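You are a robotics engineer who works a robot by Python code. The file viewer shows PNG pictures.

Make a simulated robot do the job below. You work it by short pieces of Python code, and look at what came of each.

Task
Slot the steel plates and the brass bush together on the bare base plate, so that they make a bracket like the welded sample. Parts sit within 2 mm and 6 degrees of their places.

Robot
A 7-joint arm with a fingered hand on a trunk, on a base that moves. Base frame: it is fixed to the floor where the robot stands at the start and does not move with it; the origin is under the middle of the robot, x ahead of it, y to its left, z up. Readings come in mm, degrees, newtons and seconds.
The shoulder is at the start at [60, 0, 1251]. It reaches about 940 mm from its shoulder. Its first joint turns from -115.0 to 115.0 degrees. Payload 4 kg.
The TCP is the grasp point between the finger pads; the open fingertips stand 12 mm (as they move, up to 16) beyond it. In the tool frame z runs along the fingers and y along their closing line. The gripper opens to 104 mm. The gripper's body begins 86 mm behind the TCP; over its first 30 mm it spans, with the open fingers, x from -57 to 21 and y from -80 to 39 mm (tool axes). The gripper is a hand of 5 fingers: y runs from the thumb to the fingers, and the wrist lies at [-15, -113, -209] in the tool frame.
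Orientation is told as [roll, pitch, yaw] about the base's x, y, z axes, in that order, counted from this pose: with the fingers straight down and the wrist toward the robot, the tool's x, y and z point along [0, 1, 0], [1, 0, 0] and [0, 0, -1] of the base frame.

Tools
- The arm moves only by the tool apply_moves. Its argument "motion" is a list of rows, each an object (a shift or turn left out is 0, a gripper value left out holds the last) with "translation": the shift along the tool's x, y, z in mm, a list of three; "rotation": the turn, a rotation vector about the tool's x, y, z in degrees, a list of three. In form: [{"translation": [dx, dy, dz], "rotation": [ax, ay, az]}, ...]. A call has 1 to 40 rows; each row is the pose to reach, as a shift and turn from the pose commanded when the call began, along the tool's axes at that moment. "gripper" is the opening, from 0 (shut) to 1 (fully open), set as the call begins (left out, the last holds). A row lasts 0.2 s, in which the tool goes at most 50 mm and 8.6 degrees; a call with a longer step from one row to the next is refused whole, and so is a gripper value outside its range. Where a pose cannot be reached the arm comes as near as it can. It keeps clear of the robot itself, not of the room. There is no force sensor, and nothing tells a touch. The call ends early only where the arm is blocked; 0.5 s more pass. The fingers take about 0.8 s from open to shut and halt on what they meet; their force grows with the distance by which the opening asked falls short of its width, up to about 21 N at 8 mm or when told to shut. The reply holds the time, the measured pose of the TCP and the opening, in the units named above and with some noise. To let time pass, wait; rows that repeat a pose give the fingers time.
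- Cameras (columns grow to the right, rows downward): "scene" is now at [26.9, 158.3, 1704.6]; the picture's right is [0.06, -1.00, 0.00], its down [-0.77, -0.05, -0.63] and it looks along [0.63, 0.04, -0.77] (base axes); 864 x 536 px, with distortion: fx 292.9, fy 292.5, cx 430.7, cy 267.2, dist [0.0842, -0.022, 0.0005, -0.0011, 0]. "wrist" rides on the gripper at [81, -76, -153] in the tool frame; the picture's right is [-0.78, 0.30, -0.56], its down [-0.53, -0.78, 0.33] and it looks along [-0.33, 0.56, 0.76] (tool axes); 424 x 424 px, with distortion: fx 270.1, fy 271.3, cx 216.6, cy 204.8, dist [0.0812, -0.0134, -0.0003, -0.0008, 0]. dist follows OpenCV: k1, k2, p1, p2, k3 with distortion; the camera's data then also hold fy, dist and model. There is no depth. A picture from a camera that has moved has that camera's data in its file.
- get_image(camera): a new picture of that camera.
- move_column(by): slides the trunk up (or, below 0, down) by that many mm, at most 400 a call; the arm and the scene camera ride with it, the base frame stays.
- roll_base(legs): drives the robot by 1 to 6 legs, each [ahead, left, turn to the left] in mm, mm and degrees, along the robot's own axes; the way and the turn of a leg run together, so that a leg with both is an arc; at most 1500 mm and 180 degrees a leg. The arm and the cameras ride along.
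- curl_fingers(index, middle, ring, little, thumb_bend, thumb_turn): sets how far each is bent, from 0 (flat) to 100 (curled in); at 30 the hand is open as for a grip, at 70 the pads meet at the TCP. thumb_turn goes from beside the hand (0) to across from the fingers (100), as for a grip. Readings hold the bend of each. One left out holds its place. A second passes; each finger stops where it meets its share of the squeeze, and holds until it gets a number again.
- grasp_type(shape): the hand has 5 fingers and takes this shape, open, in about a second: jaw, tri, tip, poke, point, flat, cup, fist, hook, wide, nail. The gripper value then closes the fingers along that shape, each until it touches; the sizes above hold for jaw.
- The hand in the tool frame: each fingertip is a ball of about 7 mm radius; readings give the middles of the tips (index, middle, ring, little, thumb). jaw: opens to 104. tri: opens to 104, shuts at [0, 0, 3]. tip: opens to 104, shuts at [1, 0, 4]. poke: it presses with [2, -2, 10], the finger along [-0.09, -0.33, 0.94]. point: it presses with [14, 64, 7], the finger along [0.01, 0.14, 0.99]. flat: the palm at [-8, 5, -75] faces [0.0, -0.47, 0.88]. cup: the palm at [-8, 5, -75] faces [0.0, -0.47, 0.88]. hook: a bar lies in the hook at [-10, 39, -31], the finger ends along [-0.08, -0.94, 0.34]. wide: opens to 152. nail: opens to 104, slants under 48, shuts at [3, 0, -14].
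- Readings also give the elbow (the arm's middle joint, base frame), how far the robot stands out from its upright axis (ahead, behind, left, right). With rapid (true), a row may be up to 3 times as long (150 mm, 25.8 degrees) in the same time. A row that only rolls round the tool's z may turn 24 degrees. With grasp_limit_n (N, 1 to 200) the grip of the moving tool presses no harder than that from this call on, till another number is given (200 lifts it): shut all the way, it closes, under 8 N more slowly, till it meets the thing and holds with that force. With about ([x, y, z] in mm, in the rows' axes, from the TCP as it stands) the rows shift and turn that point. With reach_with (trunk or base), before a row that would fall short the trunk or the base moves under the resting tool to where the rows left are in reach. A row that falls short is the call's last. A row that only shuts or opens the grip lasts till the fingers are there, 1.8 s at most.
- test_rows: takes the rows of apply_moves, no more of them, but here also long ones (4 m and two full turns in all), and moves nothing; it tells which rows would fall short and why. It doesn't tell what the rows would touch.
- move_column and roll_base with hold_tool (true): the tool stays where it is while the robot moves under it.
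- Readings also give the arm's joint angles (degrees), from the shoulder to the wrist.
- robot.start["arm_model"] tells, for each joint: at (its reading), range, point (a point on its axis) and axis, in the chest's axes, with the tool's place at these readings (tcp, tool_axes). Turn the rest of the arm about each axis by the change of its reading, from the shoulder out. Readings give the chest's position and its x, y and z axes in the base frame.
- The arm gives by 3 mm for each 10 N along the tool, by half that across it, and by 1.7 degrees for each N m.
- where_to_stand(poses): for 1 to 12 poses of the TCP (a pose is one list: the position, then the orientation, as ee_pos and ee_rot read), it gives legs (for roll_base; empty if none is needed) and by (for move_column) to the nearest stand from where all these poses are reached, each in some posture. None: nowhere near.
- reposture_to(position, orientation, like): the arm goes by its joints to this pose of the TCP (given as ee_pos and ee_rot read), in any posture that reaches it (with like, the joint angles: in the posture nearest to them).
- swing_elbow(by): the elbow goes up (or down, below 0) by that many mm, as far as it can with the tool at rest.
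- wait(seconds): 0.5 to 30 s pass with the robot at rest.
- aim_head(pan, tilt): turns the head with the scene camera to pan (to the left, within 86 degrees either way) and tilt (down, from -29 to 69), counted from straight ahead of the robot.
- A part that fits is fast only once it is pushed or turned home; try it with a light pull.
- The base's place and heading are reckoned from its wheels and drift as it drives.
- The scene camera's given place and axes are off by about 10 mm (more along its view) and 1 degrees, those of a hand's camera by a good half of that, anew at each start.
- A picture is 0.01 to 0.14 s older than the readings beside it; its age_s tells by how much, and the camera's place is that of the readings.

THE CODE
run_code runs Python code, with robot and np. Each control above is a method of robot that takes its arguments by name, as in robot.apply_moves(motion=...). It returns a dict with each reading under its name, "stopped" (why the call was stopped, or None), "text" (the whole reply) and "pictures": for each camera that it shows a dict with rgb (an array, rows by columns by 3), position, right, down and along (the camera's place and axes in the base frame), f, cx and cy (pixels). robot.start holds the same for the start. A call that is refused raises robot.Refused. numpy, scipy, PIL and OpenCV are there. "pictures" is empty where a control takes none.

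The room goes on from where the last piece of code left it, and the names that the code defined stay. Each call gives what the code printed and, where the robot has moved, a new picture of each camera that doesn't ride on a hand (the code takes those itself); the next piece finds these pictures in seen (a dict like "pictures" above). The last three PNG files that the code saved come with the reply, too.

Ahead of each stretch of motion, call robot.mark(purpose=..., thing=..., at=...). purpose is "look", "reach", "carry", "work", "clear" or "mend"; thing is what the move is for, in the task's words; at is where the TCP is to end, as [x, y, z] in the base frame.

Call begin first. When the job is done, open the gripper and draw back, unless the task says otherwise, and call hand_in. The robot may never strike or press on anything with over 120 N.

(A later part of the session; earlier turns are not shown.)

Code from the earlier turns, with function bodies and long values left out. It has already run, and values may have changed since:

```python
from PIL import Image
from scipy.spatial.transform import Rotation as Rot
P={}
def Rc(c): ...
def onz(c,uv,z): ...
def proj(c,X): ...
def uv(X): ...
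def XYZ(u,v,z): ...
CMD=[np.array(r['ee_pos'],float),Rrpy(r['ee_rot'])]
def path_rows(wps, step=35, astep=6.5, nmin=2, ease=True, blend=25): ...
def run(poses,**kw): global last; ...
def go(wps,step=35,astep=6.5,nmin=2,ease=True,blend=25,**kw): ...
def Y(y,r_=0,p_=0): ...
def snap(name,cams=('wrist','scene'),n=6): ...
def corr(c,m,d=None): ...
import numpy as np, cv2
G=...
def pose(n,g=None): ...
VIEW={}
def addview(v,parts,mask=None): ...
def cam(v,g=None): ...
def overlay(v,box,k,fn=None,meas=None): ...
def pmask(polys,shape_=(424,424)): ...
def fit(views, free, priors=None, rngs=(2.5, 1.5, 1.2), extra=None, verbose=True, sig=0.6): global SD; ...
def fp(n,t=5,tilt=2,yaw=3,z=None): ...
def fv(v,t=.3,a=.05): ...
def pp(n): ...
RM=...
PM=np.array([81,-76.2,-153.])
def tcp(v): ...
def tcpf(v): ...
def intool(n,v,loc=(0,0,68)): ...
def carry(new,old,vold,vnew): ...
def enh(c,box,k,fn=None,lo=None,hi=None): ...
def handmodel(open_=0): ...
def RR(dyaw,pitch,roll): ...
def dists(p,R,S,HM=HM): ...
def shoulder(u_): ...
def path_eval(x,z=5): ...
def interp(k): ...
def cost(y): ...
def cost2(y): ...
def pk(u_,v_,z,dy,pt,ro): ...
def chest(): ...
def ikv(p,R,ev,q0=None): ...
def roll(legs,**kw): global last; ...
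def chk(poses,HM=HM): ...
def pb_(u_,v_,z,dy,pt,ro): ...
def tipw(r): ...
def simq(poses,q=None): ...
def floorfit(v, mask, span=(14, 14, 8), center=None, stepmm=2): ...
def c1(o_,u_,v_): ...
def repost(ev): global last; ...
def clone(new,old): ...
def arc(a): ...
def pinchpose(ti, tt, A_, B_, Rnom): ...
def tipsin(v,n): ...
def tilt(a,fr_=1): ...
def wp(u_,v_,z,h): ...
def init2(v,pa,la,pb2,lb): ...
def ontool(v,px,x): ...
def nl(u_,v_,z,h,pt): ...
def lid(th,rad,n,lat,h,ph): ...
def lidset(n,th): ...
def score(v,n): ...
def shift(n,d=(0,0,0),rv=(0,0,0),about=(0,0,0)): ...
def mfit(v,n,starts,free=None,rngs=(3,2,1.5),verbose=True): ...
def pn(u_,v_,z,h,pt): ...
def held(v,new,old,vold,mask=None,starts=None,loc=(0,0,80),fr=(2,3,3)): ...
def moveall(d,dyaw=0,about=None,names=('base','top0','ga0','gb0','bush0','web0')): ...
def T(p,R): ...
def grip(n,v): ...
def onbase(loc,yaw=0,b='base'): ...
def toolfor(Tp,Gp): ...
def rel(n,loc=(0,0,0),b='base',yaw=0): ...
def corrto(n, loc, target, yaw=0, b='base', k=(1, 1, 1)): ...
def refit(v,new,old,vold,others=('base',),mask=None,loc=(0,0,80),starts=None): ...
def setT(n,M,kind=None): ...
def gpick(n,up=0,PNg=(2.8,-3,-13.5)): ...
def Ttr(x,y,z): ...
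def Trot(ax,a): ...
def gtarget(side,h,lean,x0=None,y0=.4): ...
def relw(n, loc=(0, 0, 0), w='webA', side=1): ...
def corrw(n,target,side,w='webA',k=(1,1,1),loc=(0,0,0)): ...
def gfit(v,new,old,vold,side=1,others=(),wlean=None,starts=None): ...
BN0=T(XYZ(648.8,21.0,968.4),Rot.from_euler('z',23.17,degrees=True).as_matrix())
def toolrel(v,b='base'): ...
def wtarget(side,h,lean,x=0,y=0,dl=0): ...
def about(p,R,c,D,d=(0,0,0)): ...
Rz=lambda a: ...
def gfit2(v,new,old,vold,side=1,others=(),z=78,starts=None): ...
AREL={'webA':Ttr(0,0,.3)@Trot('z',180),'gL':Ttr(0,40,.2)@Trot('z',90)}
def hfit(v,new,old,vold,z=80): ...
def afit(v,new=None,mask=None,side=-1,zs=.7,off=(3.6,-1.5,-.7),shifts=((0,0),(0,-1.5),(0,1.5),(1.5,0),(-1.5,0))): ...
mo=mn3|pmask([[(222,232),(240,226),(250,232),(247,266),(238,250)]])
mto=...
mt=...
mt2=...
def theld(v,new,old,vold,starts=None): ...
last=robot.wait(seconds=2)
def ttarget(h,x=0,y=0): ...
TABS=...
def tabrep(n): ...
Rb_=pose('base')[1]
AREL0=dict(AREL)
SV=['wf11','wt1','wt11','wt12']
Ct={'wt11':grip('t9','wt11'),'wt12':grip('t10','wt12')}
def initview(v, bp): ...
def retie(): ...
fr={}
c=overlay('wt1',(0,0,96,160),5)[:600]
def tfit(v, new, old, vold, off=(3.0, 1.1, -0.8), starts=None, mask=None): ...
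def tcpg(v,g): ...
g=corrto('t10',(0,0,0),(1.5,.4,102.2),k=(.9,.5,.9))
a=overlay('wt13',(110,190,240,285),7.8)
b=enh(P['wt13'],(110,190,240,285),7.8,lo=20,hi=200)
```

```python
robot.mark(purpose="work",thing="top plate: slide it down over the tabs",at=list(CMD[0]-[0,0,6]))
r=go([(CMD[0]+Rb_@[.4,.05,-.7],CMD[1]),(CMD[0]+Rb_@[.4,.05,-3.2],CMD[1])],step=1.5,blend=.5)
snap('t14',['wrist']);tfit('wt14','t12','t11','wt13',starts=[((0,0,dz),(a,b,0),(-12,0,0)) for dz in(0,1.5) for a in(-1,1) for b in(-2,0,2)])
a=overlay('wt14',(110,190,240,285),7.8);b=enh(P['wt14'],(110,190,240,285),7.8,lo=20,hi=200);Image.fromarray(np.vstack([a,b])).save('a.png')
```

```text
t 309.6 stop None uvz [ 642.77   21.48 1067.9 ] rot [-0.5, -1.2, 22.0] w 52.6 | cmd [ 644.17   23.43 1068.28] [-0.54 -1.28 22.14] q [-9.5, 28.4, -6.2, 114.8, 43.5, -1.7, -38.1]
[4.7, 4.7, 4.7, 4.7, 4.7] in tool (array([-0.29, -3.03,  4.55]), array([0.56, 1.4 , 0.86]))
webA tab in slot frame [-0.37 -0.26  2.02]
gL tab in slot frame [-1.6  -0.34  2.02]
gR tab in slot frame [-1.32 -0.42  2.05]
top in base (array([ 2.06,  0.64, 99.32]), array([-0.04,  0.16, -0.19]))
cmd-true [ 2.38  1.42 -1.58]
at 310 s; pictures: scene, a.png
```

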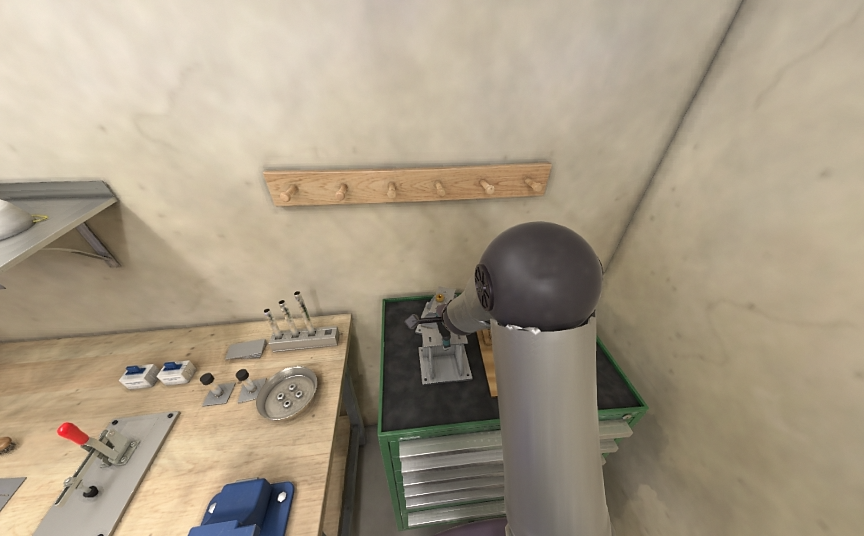

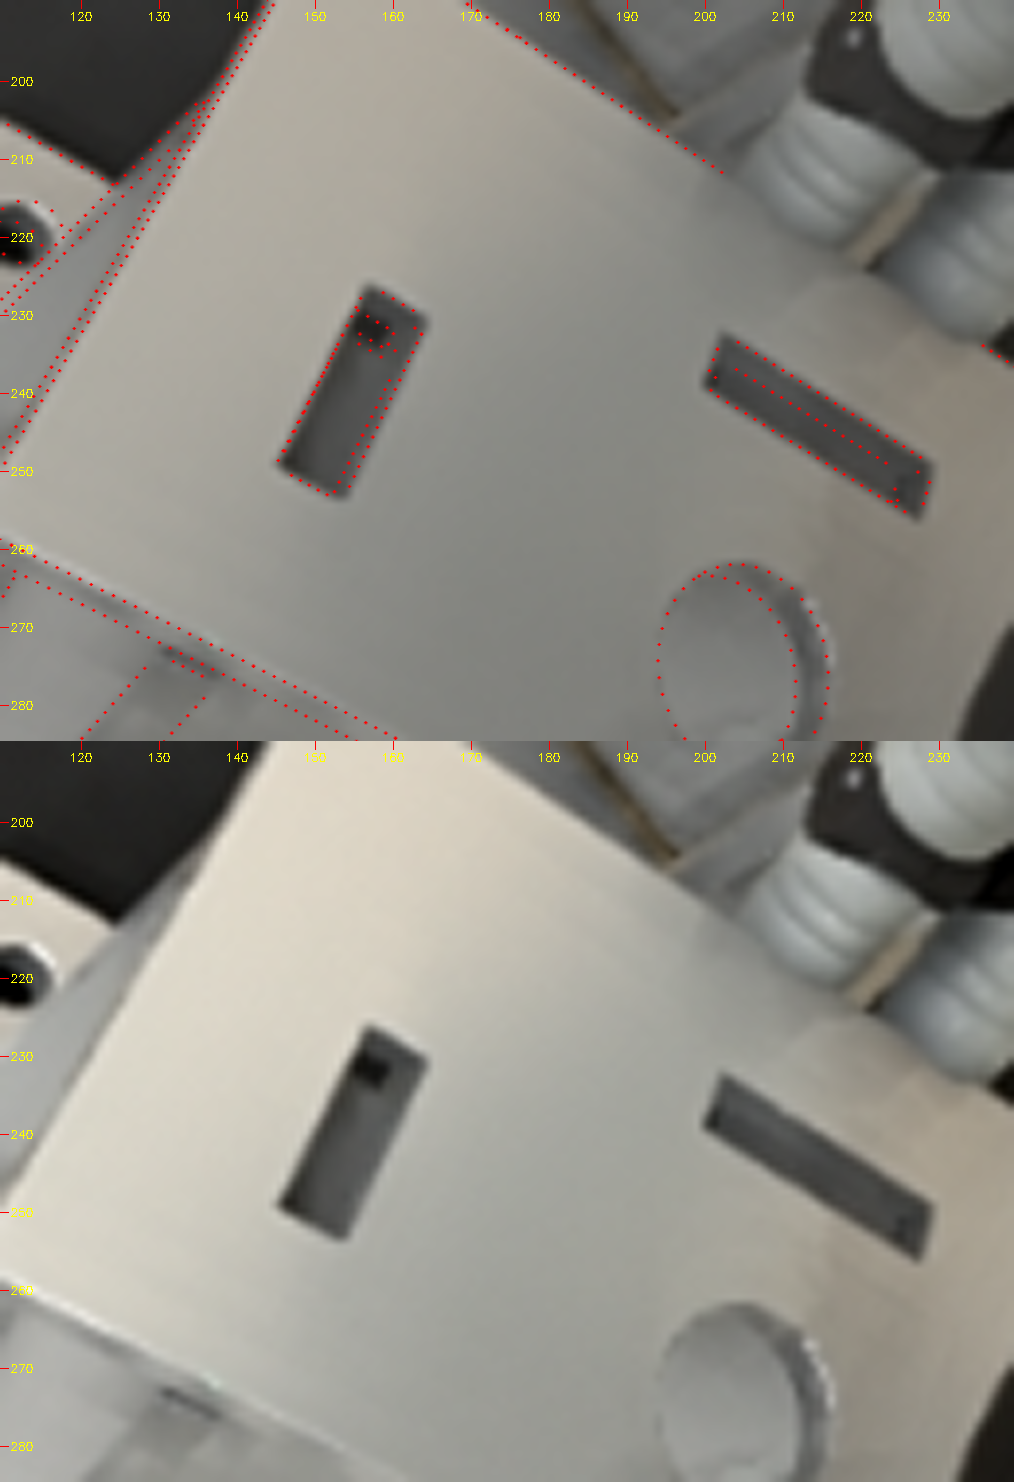

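```python
r=go([(CMD[0]+Rb_@[-1.2,-.2,-.6],CMD[1]),(CMD[0]+Rb_@[-1.4,-.2,-4.6],CMD[1])],step=1.5,blend=.5)
snap('t15',['wrist']);tfit('wt15','t13','t12','wt14',starts=[((0,0,dz),(a,b,0),(-12,0,0)) for dz in(0,1.5) for a in(-1,1) for b in(-2,0,2)])
a=overlay('wt15',(110,190,240,285),7.8);b=enh(P['wt15'],(110,190,240,285),7.8,lo=20,hi=200);Image.fromarray(np.vstack([a,b])).save('a.png')
```

```text
t 310.8 stop None uvz [ 639.68   22.38 1064.4 ] rot [-0.5, -1.2, 22.0] w 52.6 | cmd [ 642.77   23.24 1063.68] [-0.54 -1.28 22.14] q [-7.6, 28.7, -4.0, 115.3, 42.9, -2.9, -38.0]
[4.72, 4.72, 4.72, 4.72, 4.72] in tool (array([-0.1 , -2.67,  5.2 ]), array([1.1 , 1.23, 1.18]))
webA tab in slot frame [ 0.99 -0.16  6.93]
gL tab in slot frame [ 0.03 -0.1   6.55]
gR tab in slot frame [-0.23 -0.17  7.41]
top in base (array([ 0.68,  0.55, 94.41]), array([0.55, 0.04, 0.2 ]))
cmd-true [ 2.72  1.54 -1.9 ]
at 311 s; pictures: scene, a.png
```

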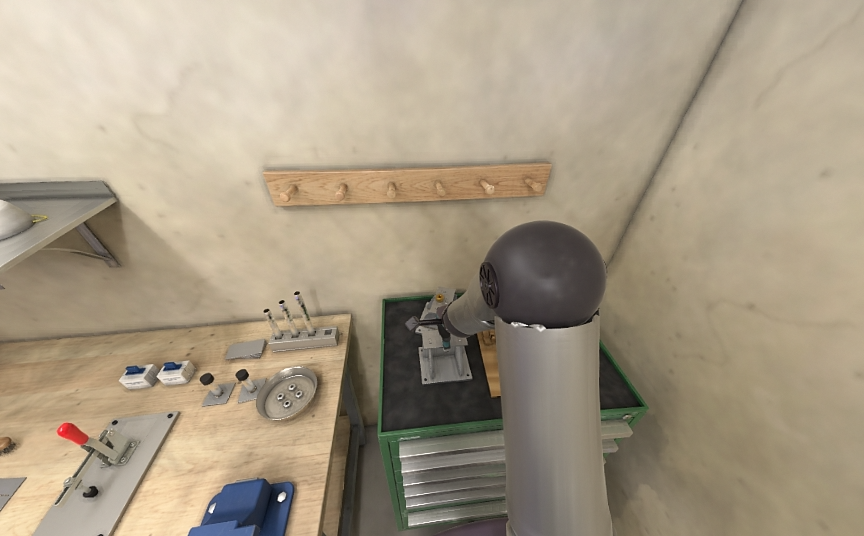

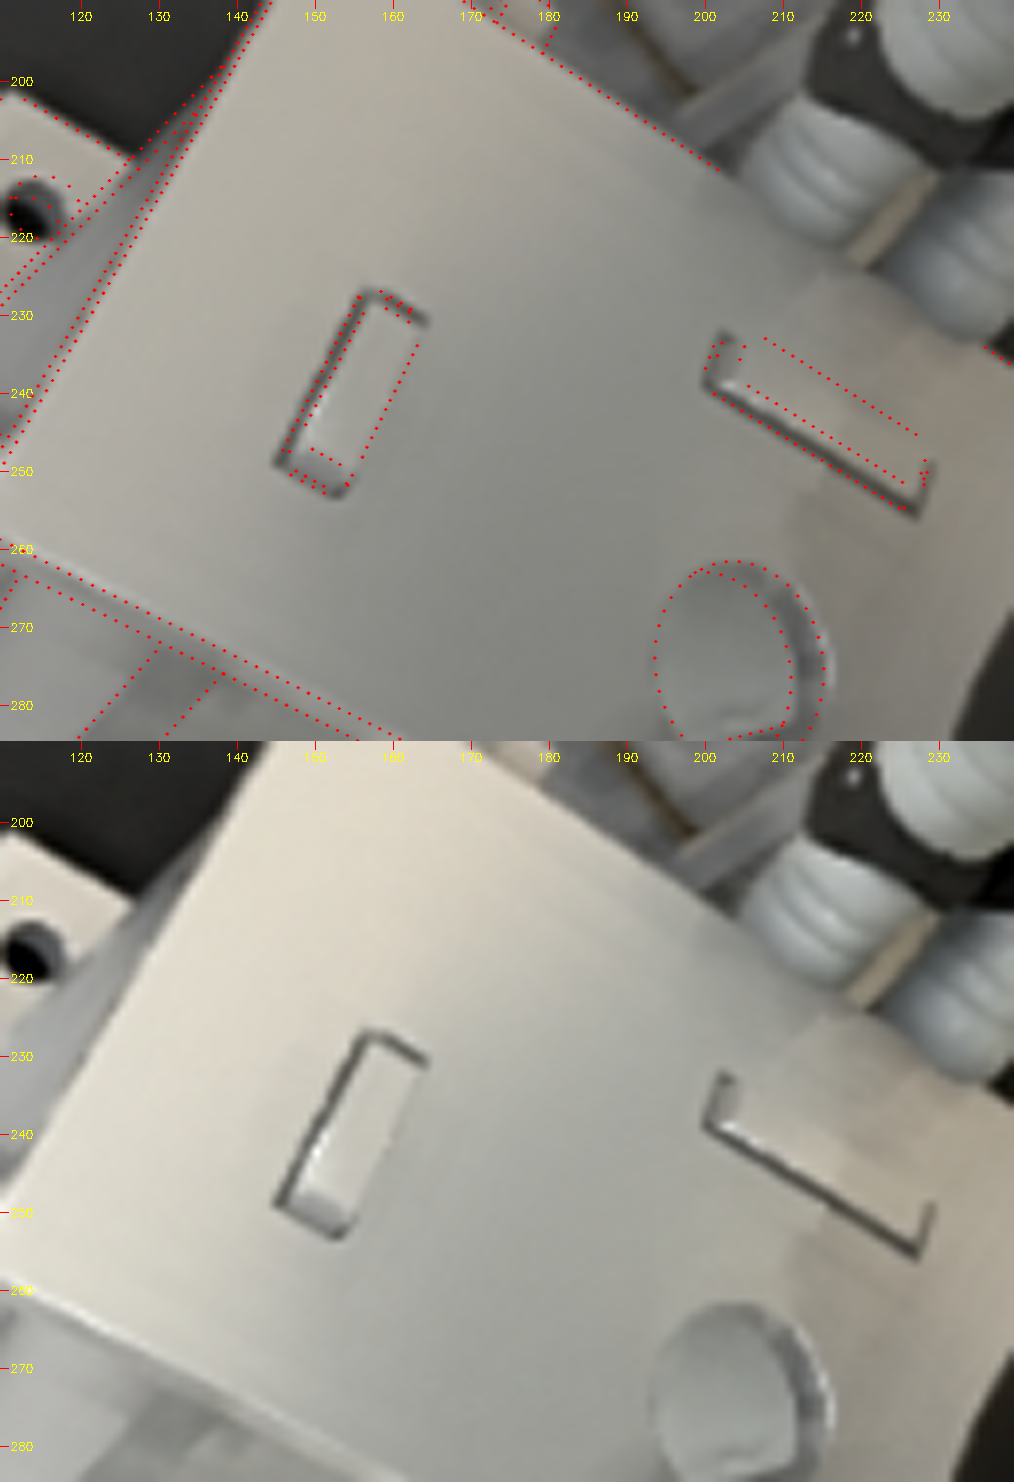

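```python
robot.mark(purpose="clear",thing="top plate (steel plate)",at=list(CMD[0]+XYZ(-8,-15,40)))
r=run([(CMD[0],CMD[1])],gripper=.68)
p0=CMD[0].copy()
r=go([(p0+XYZ(0,0,22),CMD[1]),(p0+XYZ(-14,-22,42),Y(21.5))],step=16,blend=8)
snap('t16',['wrist','scene']);print(r['fingertips'])
setT('topA',BN0@Ttr(.5,.4,95.2),'top');addview('wt16',['topA','base']+list(AREL),mt)
overlay('wt16',(0,150,290,424),3.6,'a.png');enh(P['wt16'],(0,150,290,424),3.6,'b.png')
```

```text
t 312.3 stop None uvz [ 638.86   21.76 1063.3 ] rot [-0.5, -1.2, 22.0] w 73.3 | cmd [ 642.77   23.24 1063.68] [-0.54 -1.28 22.14] q [-7.5, 28.9, -3.8, 115.3, 42.9, -3.1, -38.0]
t 313.9 stop None uvz [ 627.16   -0.63 1105.5 ] rot [0.0, -0.1, 21.5] w 73.2 | cmd [ 628.77    1.24 1105.68] [ 0.   0.  21.5] q [-17.6, 22.5, -19.8, 116.1, 47.3, 7.5, -41.9]
[[8.8, 43.7, 4.1], [-9.0, 42.5, 3.7], [-24.8, -6.8, -55.7], [-36.4, -8.2, -62.0], [-0.1, -43.0, 3.1]]
at 314 s; pictures: scene, a.png, b.png
```

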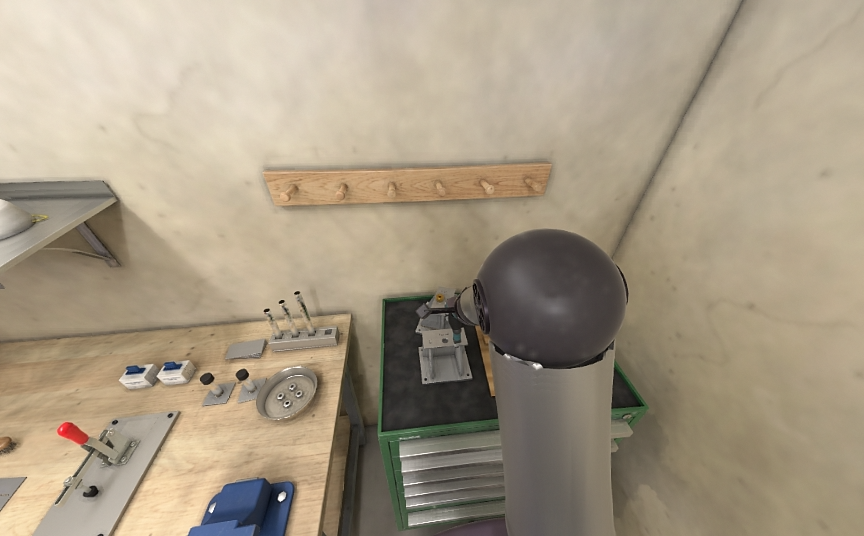

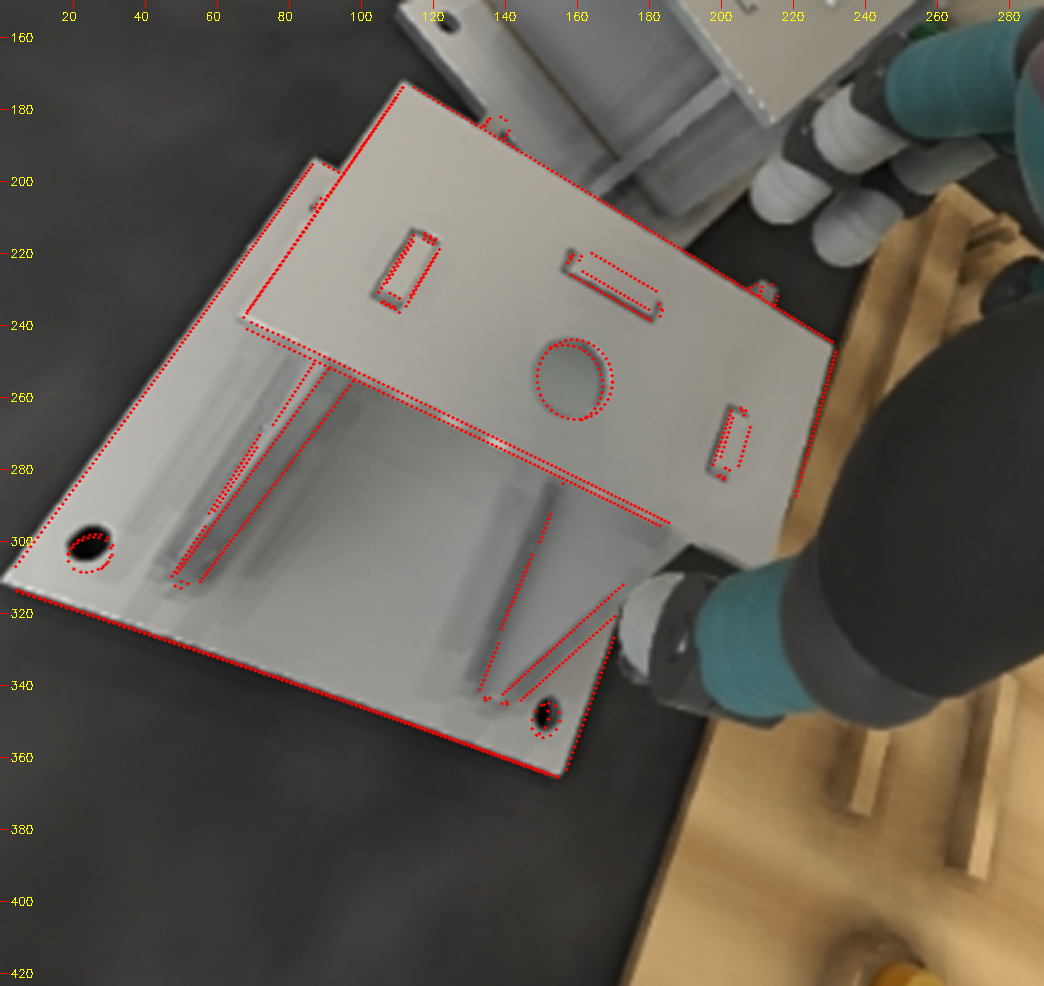

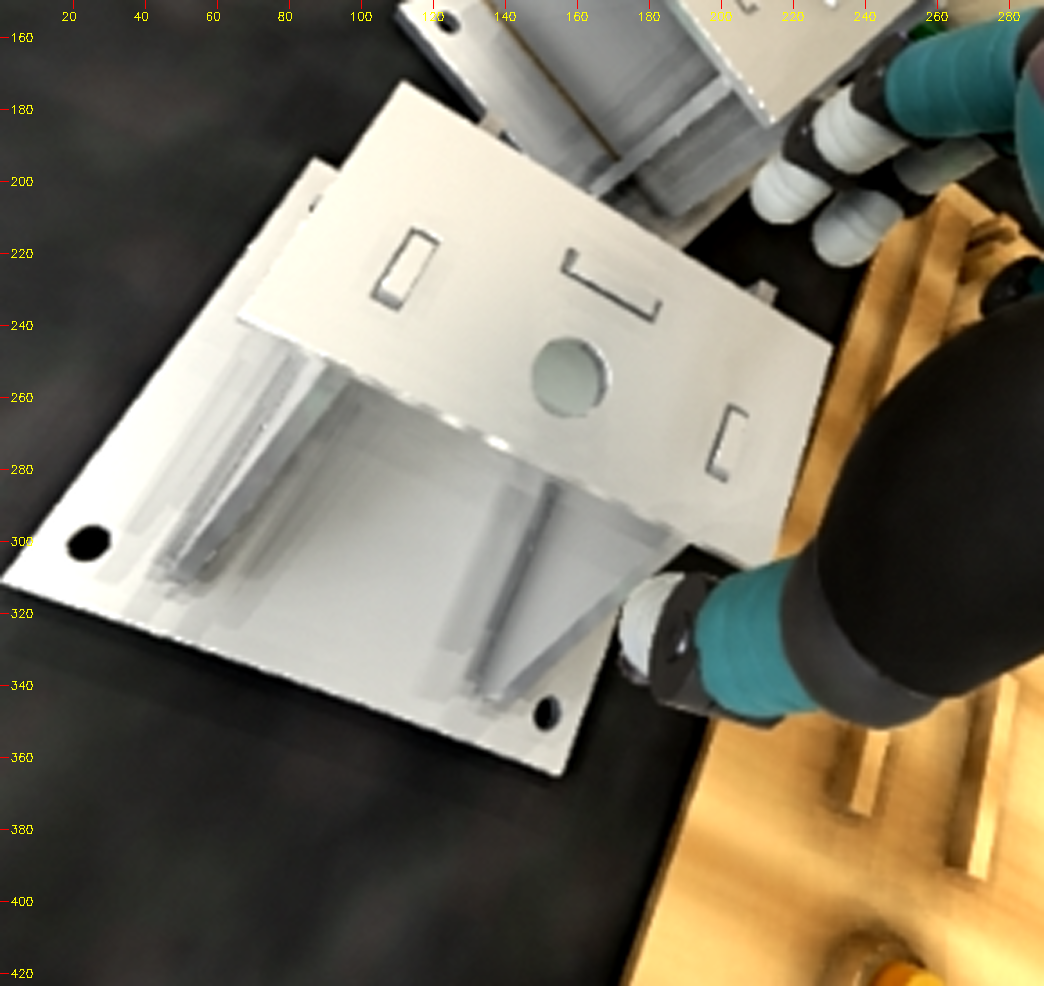

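```python
fit(['wt16'],{**fv('wt16',1.5,.2),**fp('topA',2,1,1)},rngs=(3,2,1.5,1.2));print(rel('topA'),'cmd-true',uv(P['wt16']['cmd'][0]-tcpf('wt16')[0]))
a=enh(P['wc13'],(140,120,190,170),10);b=enh(P['wt2'],(125,335,215,424),5.6)[:500];
im=np.zeros((500,1010,3),np.uint8);im[:a.shape[0],:a.shape[1]]=a[:500];im[:b.shape[0],505:505+b.shape[1]]=b[:,:505];Image.fromarray(im).save('a.png')
BV=['wt1','wt2','wt6','wt7']
for v in BV:
    VIEW[v]=dict(parts=['bush0'],mask=mto if v=='wt1' else mt)
    for i in range(6): G[v+'_%d'%i]=0.
fr={k:2 for k in('bush0.x','bush0.y','bush0.z')};fr.update(uR=.5,ur=.5,uh=2)
for v in BV: fr.update(fv(v,.8,.05))
fit(BV,fr,rngs=(4,3,2,1.5),verbose=1);pp('bush0');print(G['uR'],G['ur'],G['uh'],SD['uh'])
overlay('wt1',(100,330,180,410),10,'b.png')
```

```text
{'wt16': (876, 0.13)}
(array([ 0.25,  0.48, 94.73]), array([-0.03, -0.32, -0.3 ])) cmd-true [ 1.4   2.01 -0.96]
{'wt1': (162, 0.15), 'wt2': (176, 0.14), 'wt6': (165, 0.17), 'wt7': (150, 0.18)}
bush0 uvz [ 538.62 -163.3   995.07] rpy [ 0.    0.   18.52] sd [0.48 0.8  1.54 0.   0.   0.  ]
11.935423085543688 5.041561630075593 0.017993893464249126 0.07895897047224537
at 314 s; pictures: a.png, b.png
```

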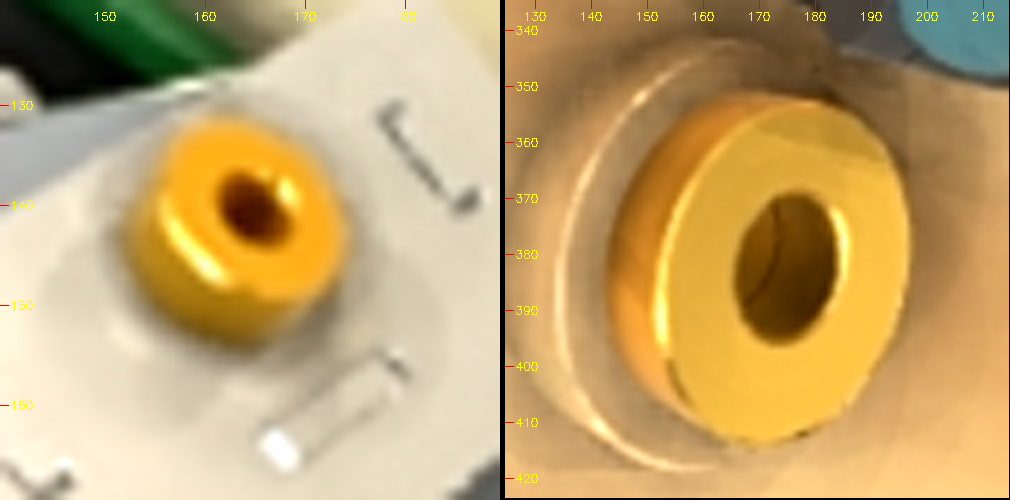

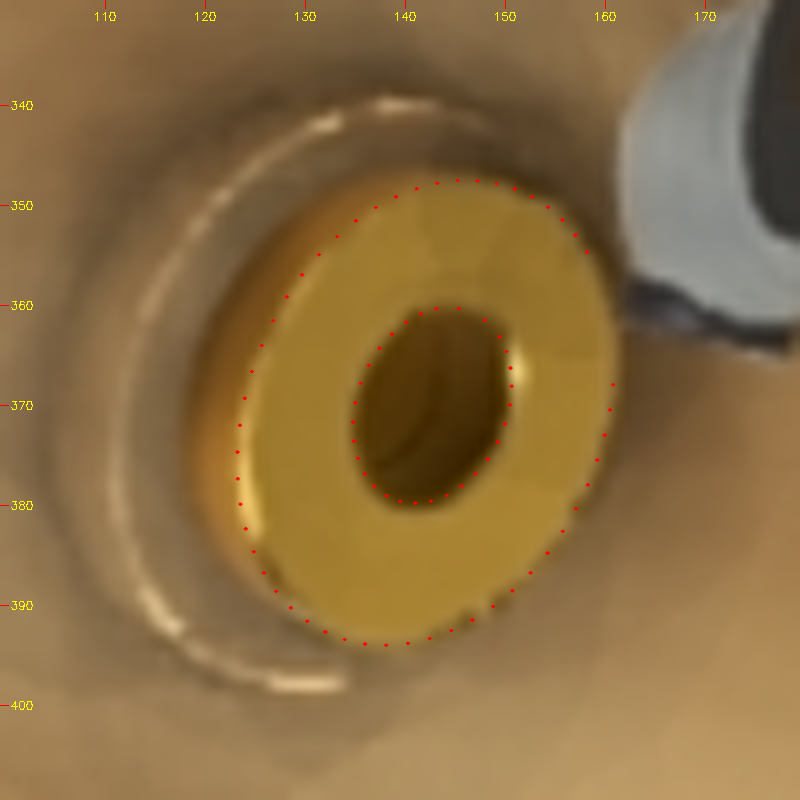

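```python
def circ(v,box,k,items):
    x0,y0,x1,y1=box;a=enh(P[v],box,k).copy();t=np.linspace(0,2*np.pi,90)
    for c0,r_,col in items:
        q=proj(cam(v),np.array(c0)+np.c_[r_*np.cos(t),r_*np.sin(t),0*t])
        for p in q: cv2.circle(a,(int((p[0]-x0+.5)*k*4),int((p[1]-y0+.5)*k*4)),4,col,-1,cv2.LINE_AA,2)
    return a
pu=pose('bush0')[0];Z=np.array([0,0,1.])
it=[(pu,12,(255,0,0)),(pu-8*Z,12,(0,255,0)),(pu-10*Z,12,(0,0,255)),(pu-12*Z,12,(255,0,255)),(pu-10*Z,16,(0,255,255))]
Image.fromarray(circ('wt2',(120,330,210,424),10,it)).save('a.png')
ps_=onz(cam('wc13'),[(165,140.3)],1063.4+10)[0]
Image.fromarray(circ('wc13',(145,125,185,160),22,[(ps_,12,(255,0,0)),(ps_-8*Z,12,(0,255,0)),(ps_-10*Z,12,(0,0,255)),(ps_-12*Z,12,(255,0,255))])).save('b.png')
```

```text
at 314 s; pictures: a.png, b.png
```

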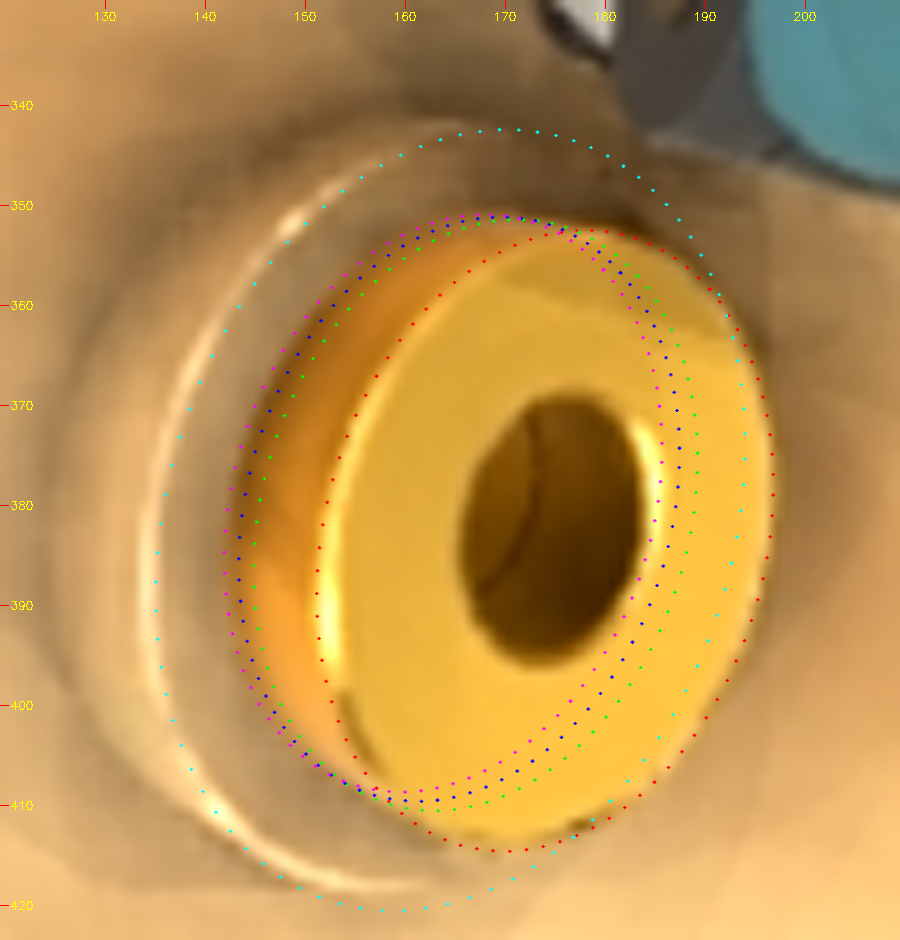

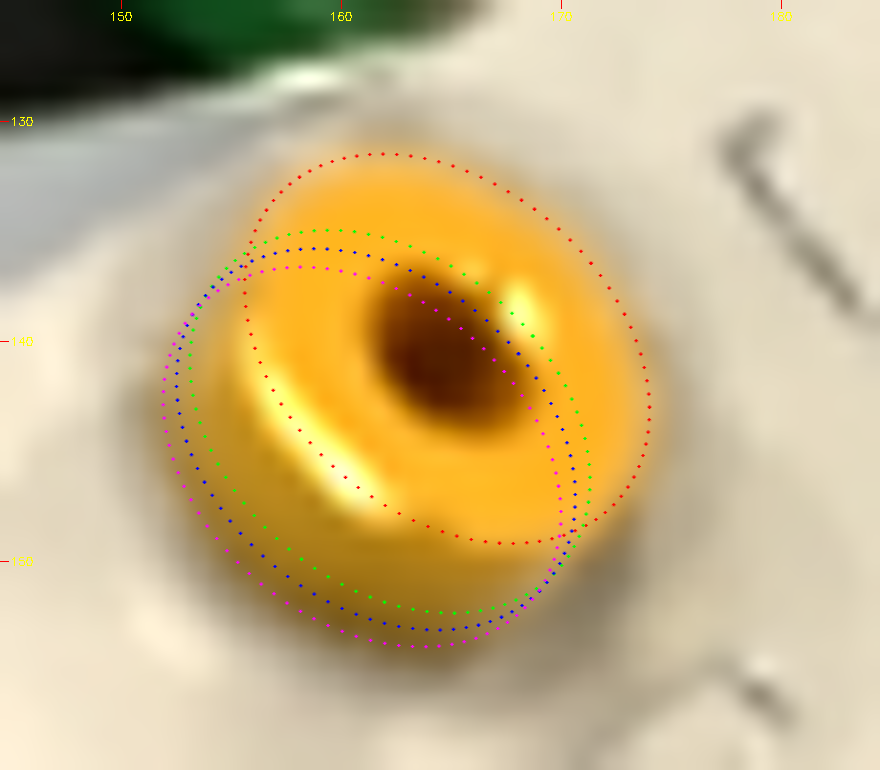

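```python
G.update(uh=11.3,uR=12,ur=5)
Rq=Y(19);hov=(pu-Rq@np.array([-.3,-1.2,.7])+XYZ(2.3,1,30),Rq)
W=[(XYZ(585,-85,1100),Y(20)),(hov[0]+XYZ(3,8,22),Rq),hov]
ps=path_rows(W,step=34,blend=18);print(len(ps),simq(ps)[0])
robot.mark(purpose="reach",thing="brass bush",at=list(hov[0]-[0,0,30]))
r=run(ps,gripper=.37)
snap('u1',['wrist']);print(r['fingertips'])
addview('wu1',['bush0'],None)
overlay('wu1',(110,190,280,360),6,'a.png')
```

```text
9 [ 71.1  41.2  49.6 125.5  50.1 -13.2 -86.9]
t 317.0 stop None uvz [ 541.2  -164.22 1025.7 ] rot [0.3, -0.3, 19.0] w 39.5 | cmd [ 542.14 -162.09 1025.77] [ 0.  0. 19.] q [69.2, 39.7, 46.5, 125.8, 40.4, -11.5, -76.3]
[[8.7, 25.3, 4.6], [-9.2, 25.6, 3.9], [-25.0, -6.6, -54.7], [-36.4, -8.2, -62.0], [-0.1, -27.3, 2.2]]
Traceback (most recent call last):
  File "code173", line 10, in <module>
    overlay('wu1',(110,190,280,360),6,'a.png')
    ~~~~~~~^^^^^^^^^^^^^^^^^^^^^^^^^^^^^^^^^^^
  File "code13", line 103, in overlay
    for n,o in (meas or samples(v)).items():
                        ~~~~~~~^^^
  File "code13", line 81, in samples
    c=cam(v);ps=VIEW[v]['parts'];sols={n:solid(KIND[n],G) for n in ps};out={};h,w=c['rgb'].shape[:2]
                                         ~~~~~^^^^^^^^^^^
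  File "code172", line 3, in circ
    x0,y0,x1,y1=box;a=enh(P[v],box,k).copy();t=np.linspace(0,2*np.pi,90)
    ^^^^^^^^^^^
TypeError: cannot unpack non-iterable int object
at 317 s; pictures: scene
```

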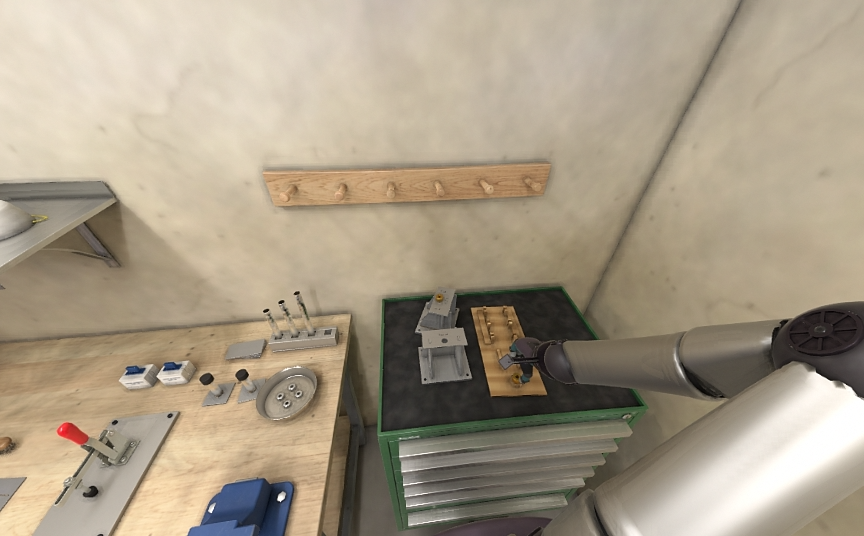

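```python
import linecache
drawc=circ
src=''.join(linecache.getlines('code13'));i=src.find('def circ');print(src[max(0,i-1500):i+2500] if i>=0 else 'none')
print(uv(np.array(last['elbow'])))
```

```text
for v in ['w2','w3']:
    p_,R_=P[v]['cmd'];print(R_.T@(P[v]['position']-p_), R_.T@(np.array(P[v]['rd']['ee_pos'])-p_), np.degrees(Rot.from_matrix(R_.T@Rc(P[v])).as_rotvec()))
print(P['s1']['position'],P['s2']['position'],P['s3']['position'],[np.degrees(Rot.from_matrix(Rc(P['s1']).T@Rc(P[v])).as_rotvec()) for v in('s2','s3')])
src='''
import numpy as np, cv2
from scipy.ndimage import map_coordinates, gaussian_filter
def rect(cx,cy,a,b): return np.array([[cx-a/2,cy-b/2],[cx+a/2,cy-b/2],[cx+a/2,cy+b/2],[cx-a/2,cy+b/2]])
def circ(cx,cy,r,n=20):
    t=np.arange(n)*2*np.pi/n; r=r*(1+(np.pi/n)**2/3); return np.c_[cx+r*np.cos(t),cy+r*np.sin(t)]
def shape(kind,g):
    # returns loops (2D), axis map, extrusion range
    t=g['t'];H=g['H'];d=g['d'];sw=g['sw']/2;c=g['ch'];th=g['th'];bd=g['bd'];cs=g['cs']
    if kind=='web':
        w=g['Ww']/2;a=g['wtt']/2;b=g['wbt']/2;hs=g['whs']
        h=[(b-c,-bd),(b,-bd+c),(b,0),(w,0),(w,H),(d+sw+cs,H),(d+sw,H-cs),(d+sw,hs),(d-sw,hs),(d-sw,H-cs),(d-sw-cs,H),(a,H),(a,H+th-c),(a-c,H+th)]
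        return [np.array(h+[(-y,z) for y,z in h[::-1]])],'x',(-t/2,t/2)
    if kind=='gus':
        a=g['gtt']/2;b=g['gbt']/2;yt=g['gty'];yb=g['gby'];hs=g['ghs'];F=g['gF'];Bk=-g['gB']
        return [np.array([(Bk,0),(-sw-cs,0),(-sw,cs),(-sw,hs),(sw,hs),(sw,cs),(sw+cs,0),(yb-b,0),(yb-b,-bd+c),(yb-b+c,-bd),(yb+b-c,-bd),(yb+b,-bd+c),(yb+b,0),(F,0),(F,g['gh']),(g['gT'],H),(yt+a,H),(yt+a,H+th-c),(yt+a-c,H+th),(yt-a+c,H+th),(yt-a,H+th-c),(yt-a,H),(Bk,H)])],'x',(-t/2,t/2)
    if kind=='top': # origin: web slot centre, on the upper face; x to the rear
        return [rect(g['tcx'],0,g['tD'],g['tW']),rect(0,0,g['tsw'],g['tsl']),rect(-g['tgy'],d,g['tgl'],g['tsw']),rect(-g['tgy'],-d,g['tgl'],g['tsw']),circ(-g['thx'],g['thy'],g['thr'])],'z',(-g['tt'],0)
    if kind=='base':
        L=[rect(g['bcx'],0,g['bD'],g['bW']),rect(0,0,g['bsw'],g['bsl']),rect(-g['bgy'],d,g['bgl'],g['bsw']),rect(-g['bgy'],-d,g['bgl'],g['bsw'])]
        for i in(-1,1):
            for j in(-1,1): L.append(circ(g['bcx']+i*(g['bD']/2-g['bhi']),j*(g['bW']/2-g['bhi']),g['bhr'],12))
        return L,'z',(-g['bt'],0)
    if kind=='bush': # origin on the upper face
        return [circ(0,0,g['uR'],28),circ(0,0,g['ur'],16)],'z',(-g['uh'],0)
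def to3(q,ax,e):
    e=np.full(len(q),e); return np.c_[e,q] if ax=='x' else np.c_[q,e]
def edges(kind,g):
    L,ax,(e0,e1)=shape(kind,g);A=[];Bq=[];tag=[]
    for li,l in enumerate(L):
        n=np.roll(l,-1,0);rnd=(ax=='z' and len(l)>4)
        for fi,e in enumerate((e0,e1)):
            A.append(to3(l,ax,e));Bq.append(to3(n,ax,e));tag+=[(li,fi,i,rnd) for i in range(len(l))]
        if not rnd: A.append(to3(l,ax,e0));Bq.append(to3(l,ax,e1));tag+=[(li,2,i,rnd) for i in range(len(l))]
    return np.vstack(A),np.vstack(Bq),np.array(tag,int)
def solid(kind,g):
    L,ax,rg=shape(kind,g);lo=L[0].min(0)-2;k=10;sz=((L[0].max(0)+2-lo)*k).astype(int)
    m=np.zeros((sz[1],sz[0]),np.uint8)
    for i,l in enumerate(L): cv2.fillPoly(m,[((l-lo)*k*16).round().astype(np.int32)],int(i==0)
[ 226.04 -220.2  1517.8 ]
at 317 s; pictures: none, as the robot has not moved
```

```python
def circ(cx,cy,r,n=20):
    t=np.arange(n)*2*np.pi/n; r=r*(1+(np.pi/n)**2/3); return np.c_[cx+r*np.cos(t),cy+r*np.sin(t)]
overlay('wu1',(130,190,280,340),6.5,'a.png')
```

```text
at 317 s; pictures: a.png
```

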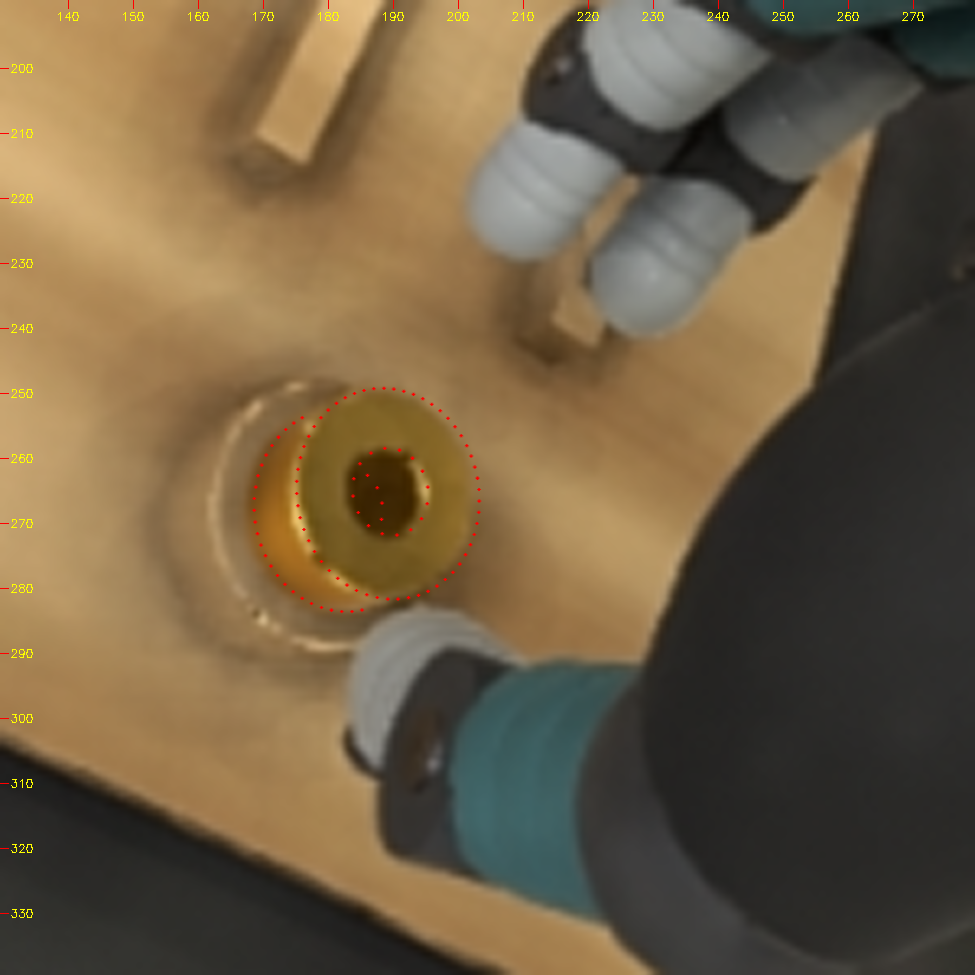

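```python
mu=pmask([[(180,300),(184,286),(196,280),(215,288),(228,288),(237,256),(258,240),(245,232),(232,244),(218,238),(200,228),(202,205),(222,175),(245,156),(300,143),(423,190),(423,423),(385,423),(325,330),(245,358),(186,335)]])
VIEW['wu1']['mask']=mu
fit(['wu1'],{'bush0.x':2,'bush0.y':2,'bush0.z':.6},rngs=(2,1.5));pp('bush0');it=intool('bush0','wu1',(0,0,0))[0];print(it)
d=it-np.array([-.3,-1.2,.3])
r=go([(CMD[0]+CMD[1]@d,Y(19,0,-2))],step=11)
snap('u2',['wrist']);print(r['fingertips'])
addview('wu2',['u1'],mu);clone('u1','bush0')
fit(['wu2'],{'u1.x':2,'u1.y':2,'u1.z':.7},rngs=(4,3,2,1.5));pp('u1');print(intool('u1','wu2',(0,0,0))[0]);print(tipsin('wu2','u1')[[0,1,3]])
overlay('wu2',(160,200,270,310),9,'a.png')
```

```text
{'wu1': (97, 0.15)}
bush0 uvz [ 538.15 -162.59  994.89] rpy [ 0.    0.   18.52] sd [0.26 0.15 0.51 0.   0.   0.  ]
[ 0.76 -2.43 30.89]
t 318.2 stop None uvz [ 538.61 -162.66  994.7 ] rot [0.1, -2.0, 18.9] w 39.5 | cmd [ 541.   -160.94  995.18] [-0. -2. 19.] q [74.0, 50.5, 50.9, 126.8, 33.8, -20.5, -78.1]
[[8.7, 25.3, 4.6], [-9.2, 25.6, 3.9], [-25.0, -6.6, -54.7], [-36.4, -8.2, -62.0], [-0.1, -27.3, 2.2]]
{'wu2': (99, 0.23)}
u1 uvz [ 538.84 -162.38  994.35] rpy [ 0.    0.   18.52] sd [0.35 0.17 0.54 0.   0.   0.  ]
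[ 0.08 -0.3   0.01]
[[ 25.66   8.89  -3.63]
 [ 26.11  -9.01  -2.97]
 [-26.9   -0.43  -3.18]]
at 318 s; pictures: scene, a.png
```

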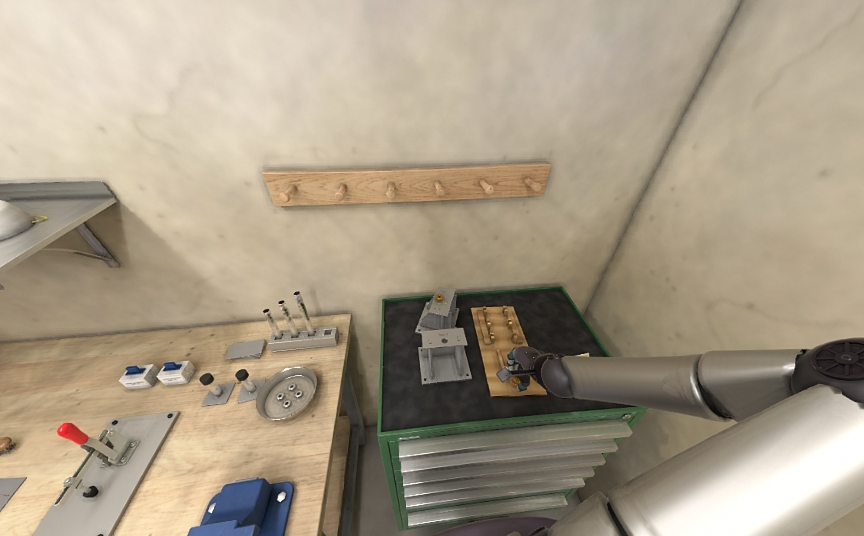

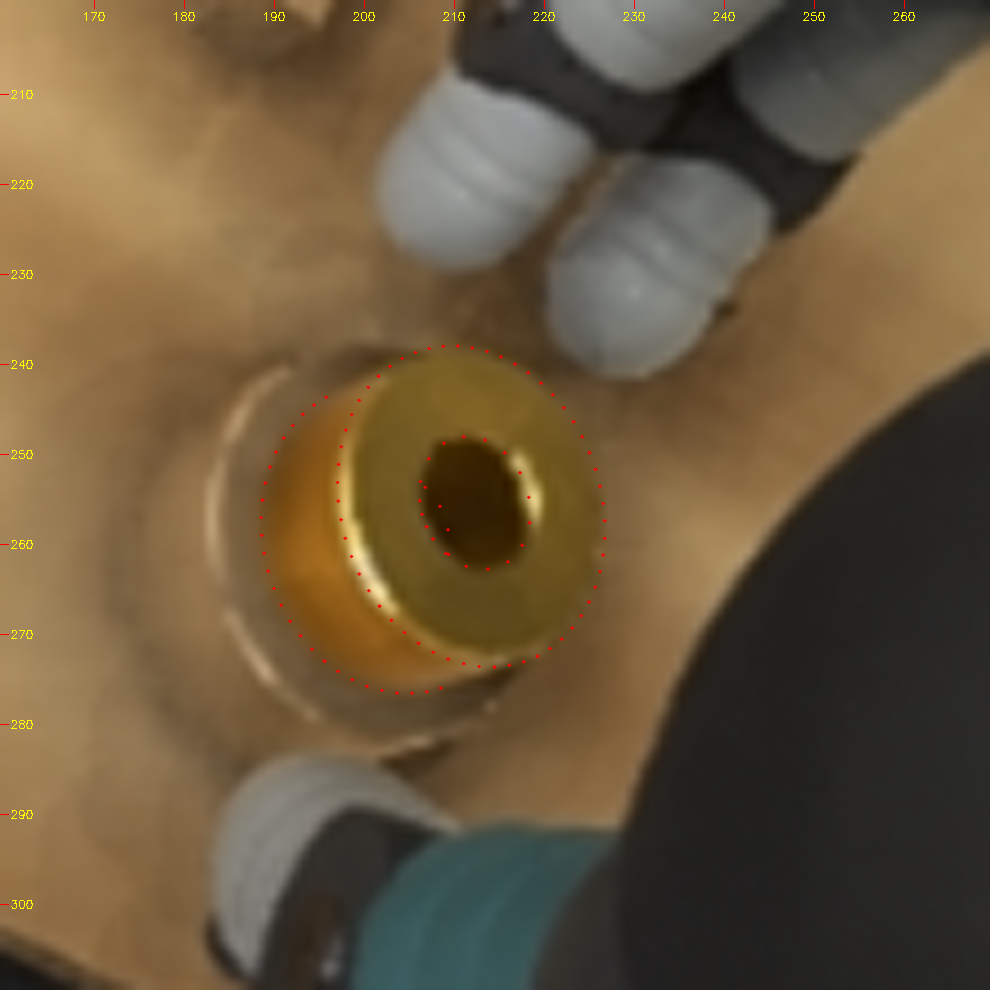

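```python
r=run([(CMD[0],CMD[1])],gripper=0,grasp_limit_n=6);print(r['fingertips'])
snap('u3',['wrist'],n=4)
robot.mark(purpose="carry",thing="brass bush: lift it out of its holder",at=list(CMD[0]+[0,0,30]))
r=go([(CMD[0]+[0,0,7],CMD[1])],step=3);print(r['fingertips'])
snap('u4',['wrist'])
Image.fromarray(np.hstack([enh(P['wu3'],(165,210,255,310),6),enh(P['wu4'],(165,210,255,310),6)])).save('a.png')
```

```text
t 320.3 stop None uvz [ 537.81 -163.51  995.4 ] rot [0.3, -2.2, 19.0] w 16.1 | cmd [ 541.   -160.94  995.18] [-0. -2. 19.] q [74.0, 50.5, 50.9, 126.8, 33.7, -20.6, -78.0]
[[10.3, 13.8, 3.9], [-8.3, 15.6, 3.9], [-24.2, -7.1, -60.4], [-36.1, -8.5, -66.9], [-0.3, -18.0, 3.1]]
t 321.7 stop None uvz [ 537.8  -161.76 1001.6 ] rot [0.2, -2.1, 19.0] w 15.8 | cmd [ 541.   -160.94 1002.18] [-0. -2. 19.] q [73.8, 48.8, 51.0, 126.9, 34.8, -19.4, -77.8]
[[9.4, 12.8, 4.5], [-8.3, 15.6, 3.9], [-24.6, -6.1, -61.4], [-36.0, -6.3, -68.4], [-0.3, -18.0, 3.1]]
at 322 s; pictures: scene, a.png
```

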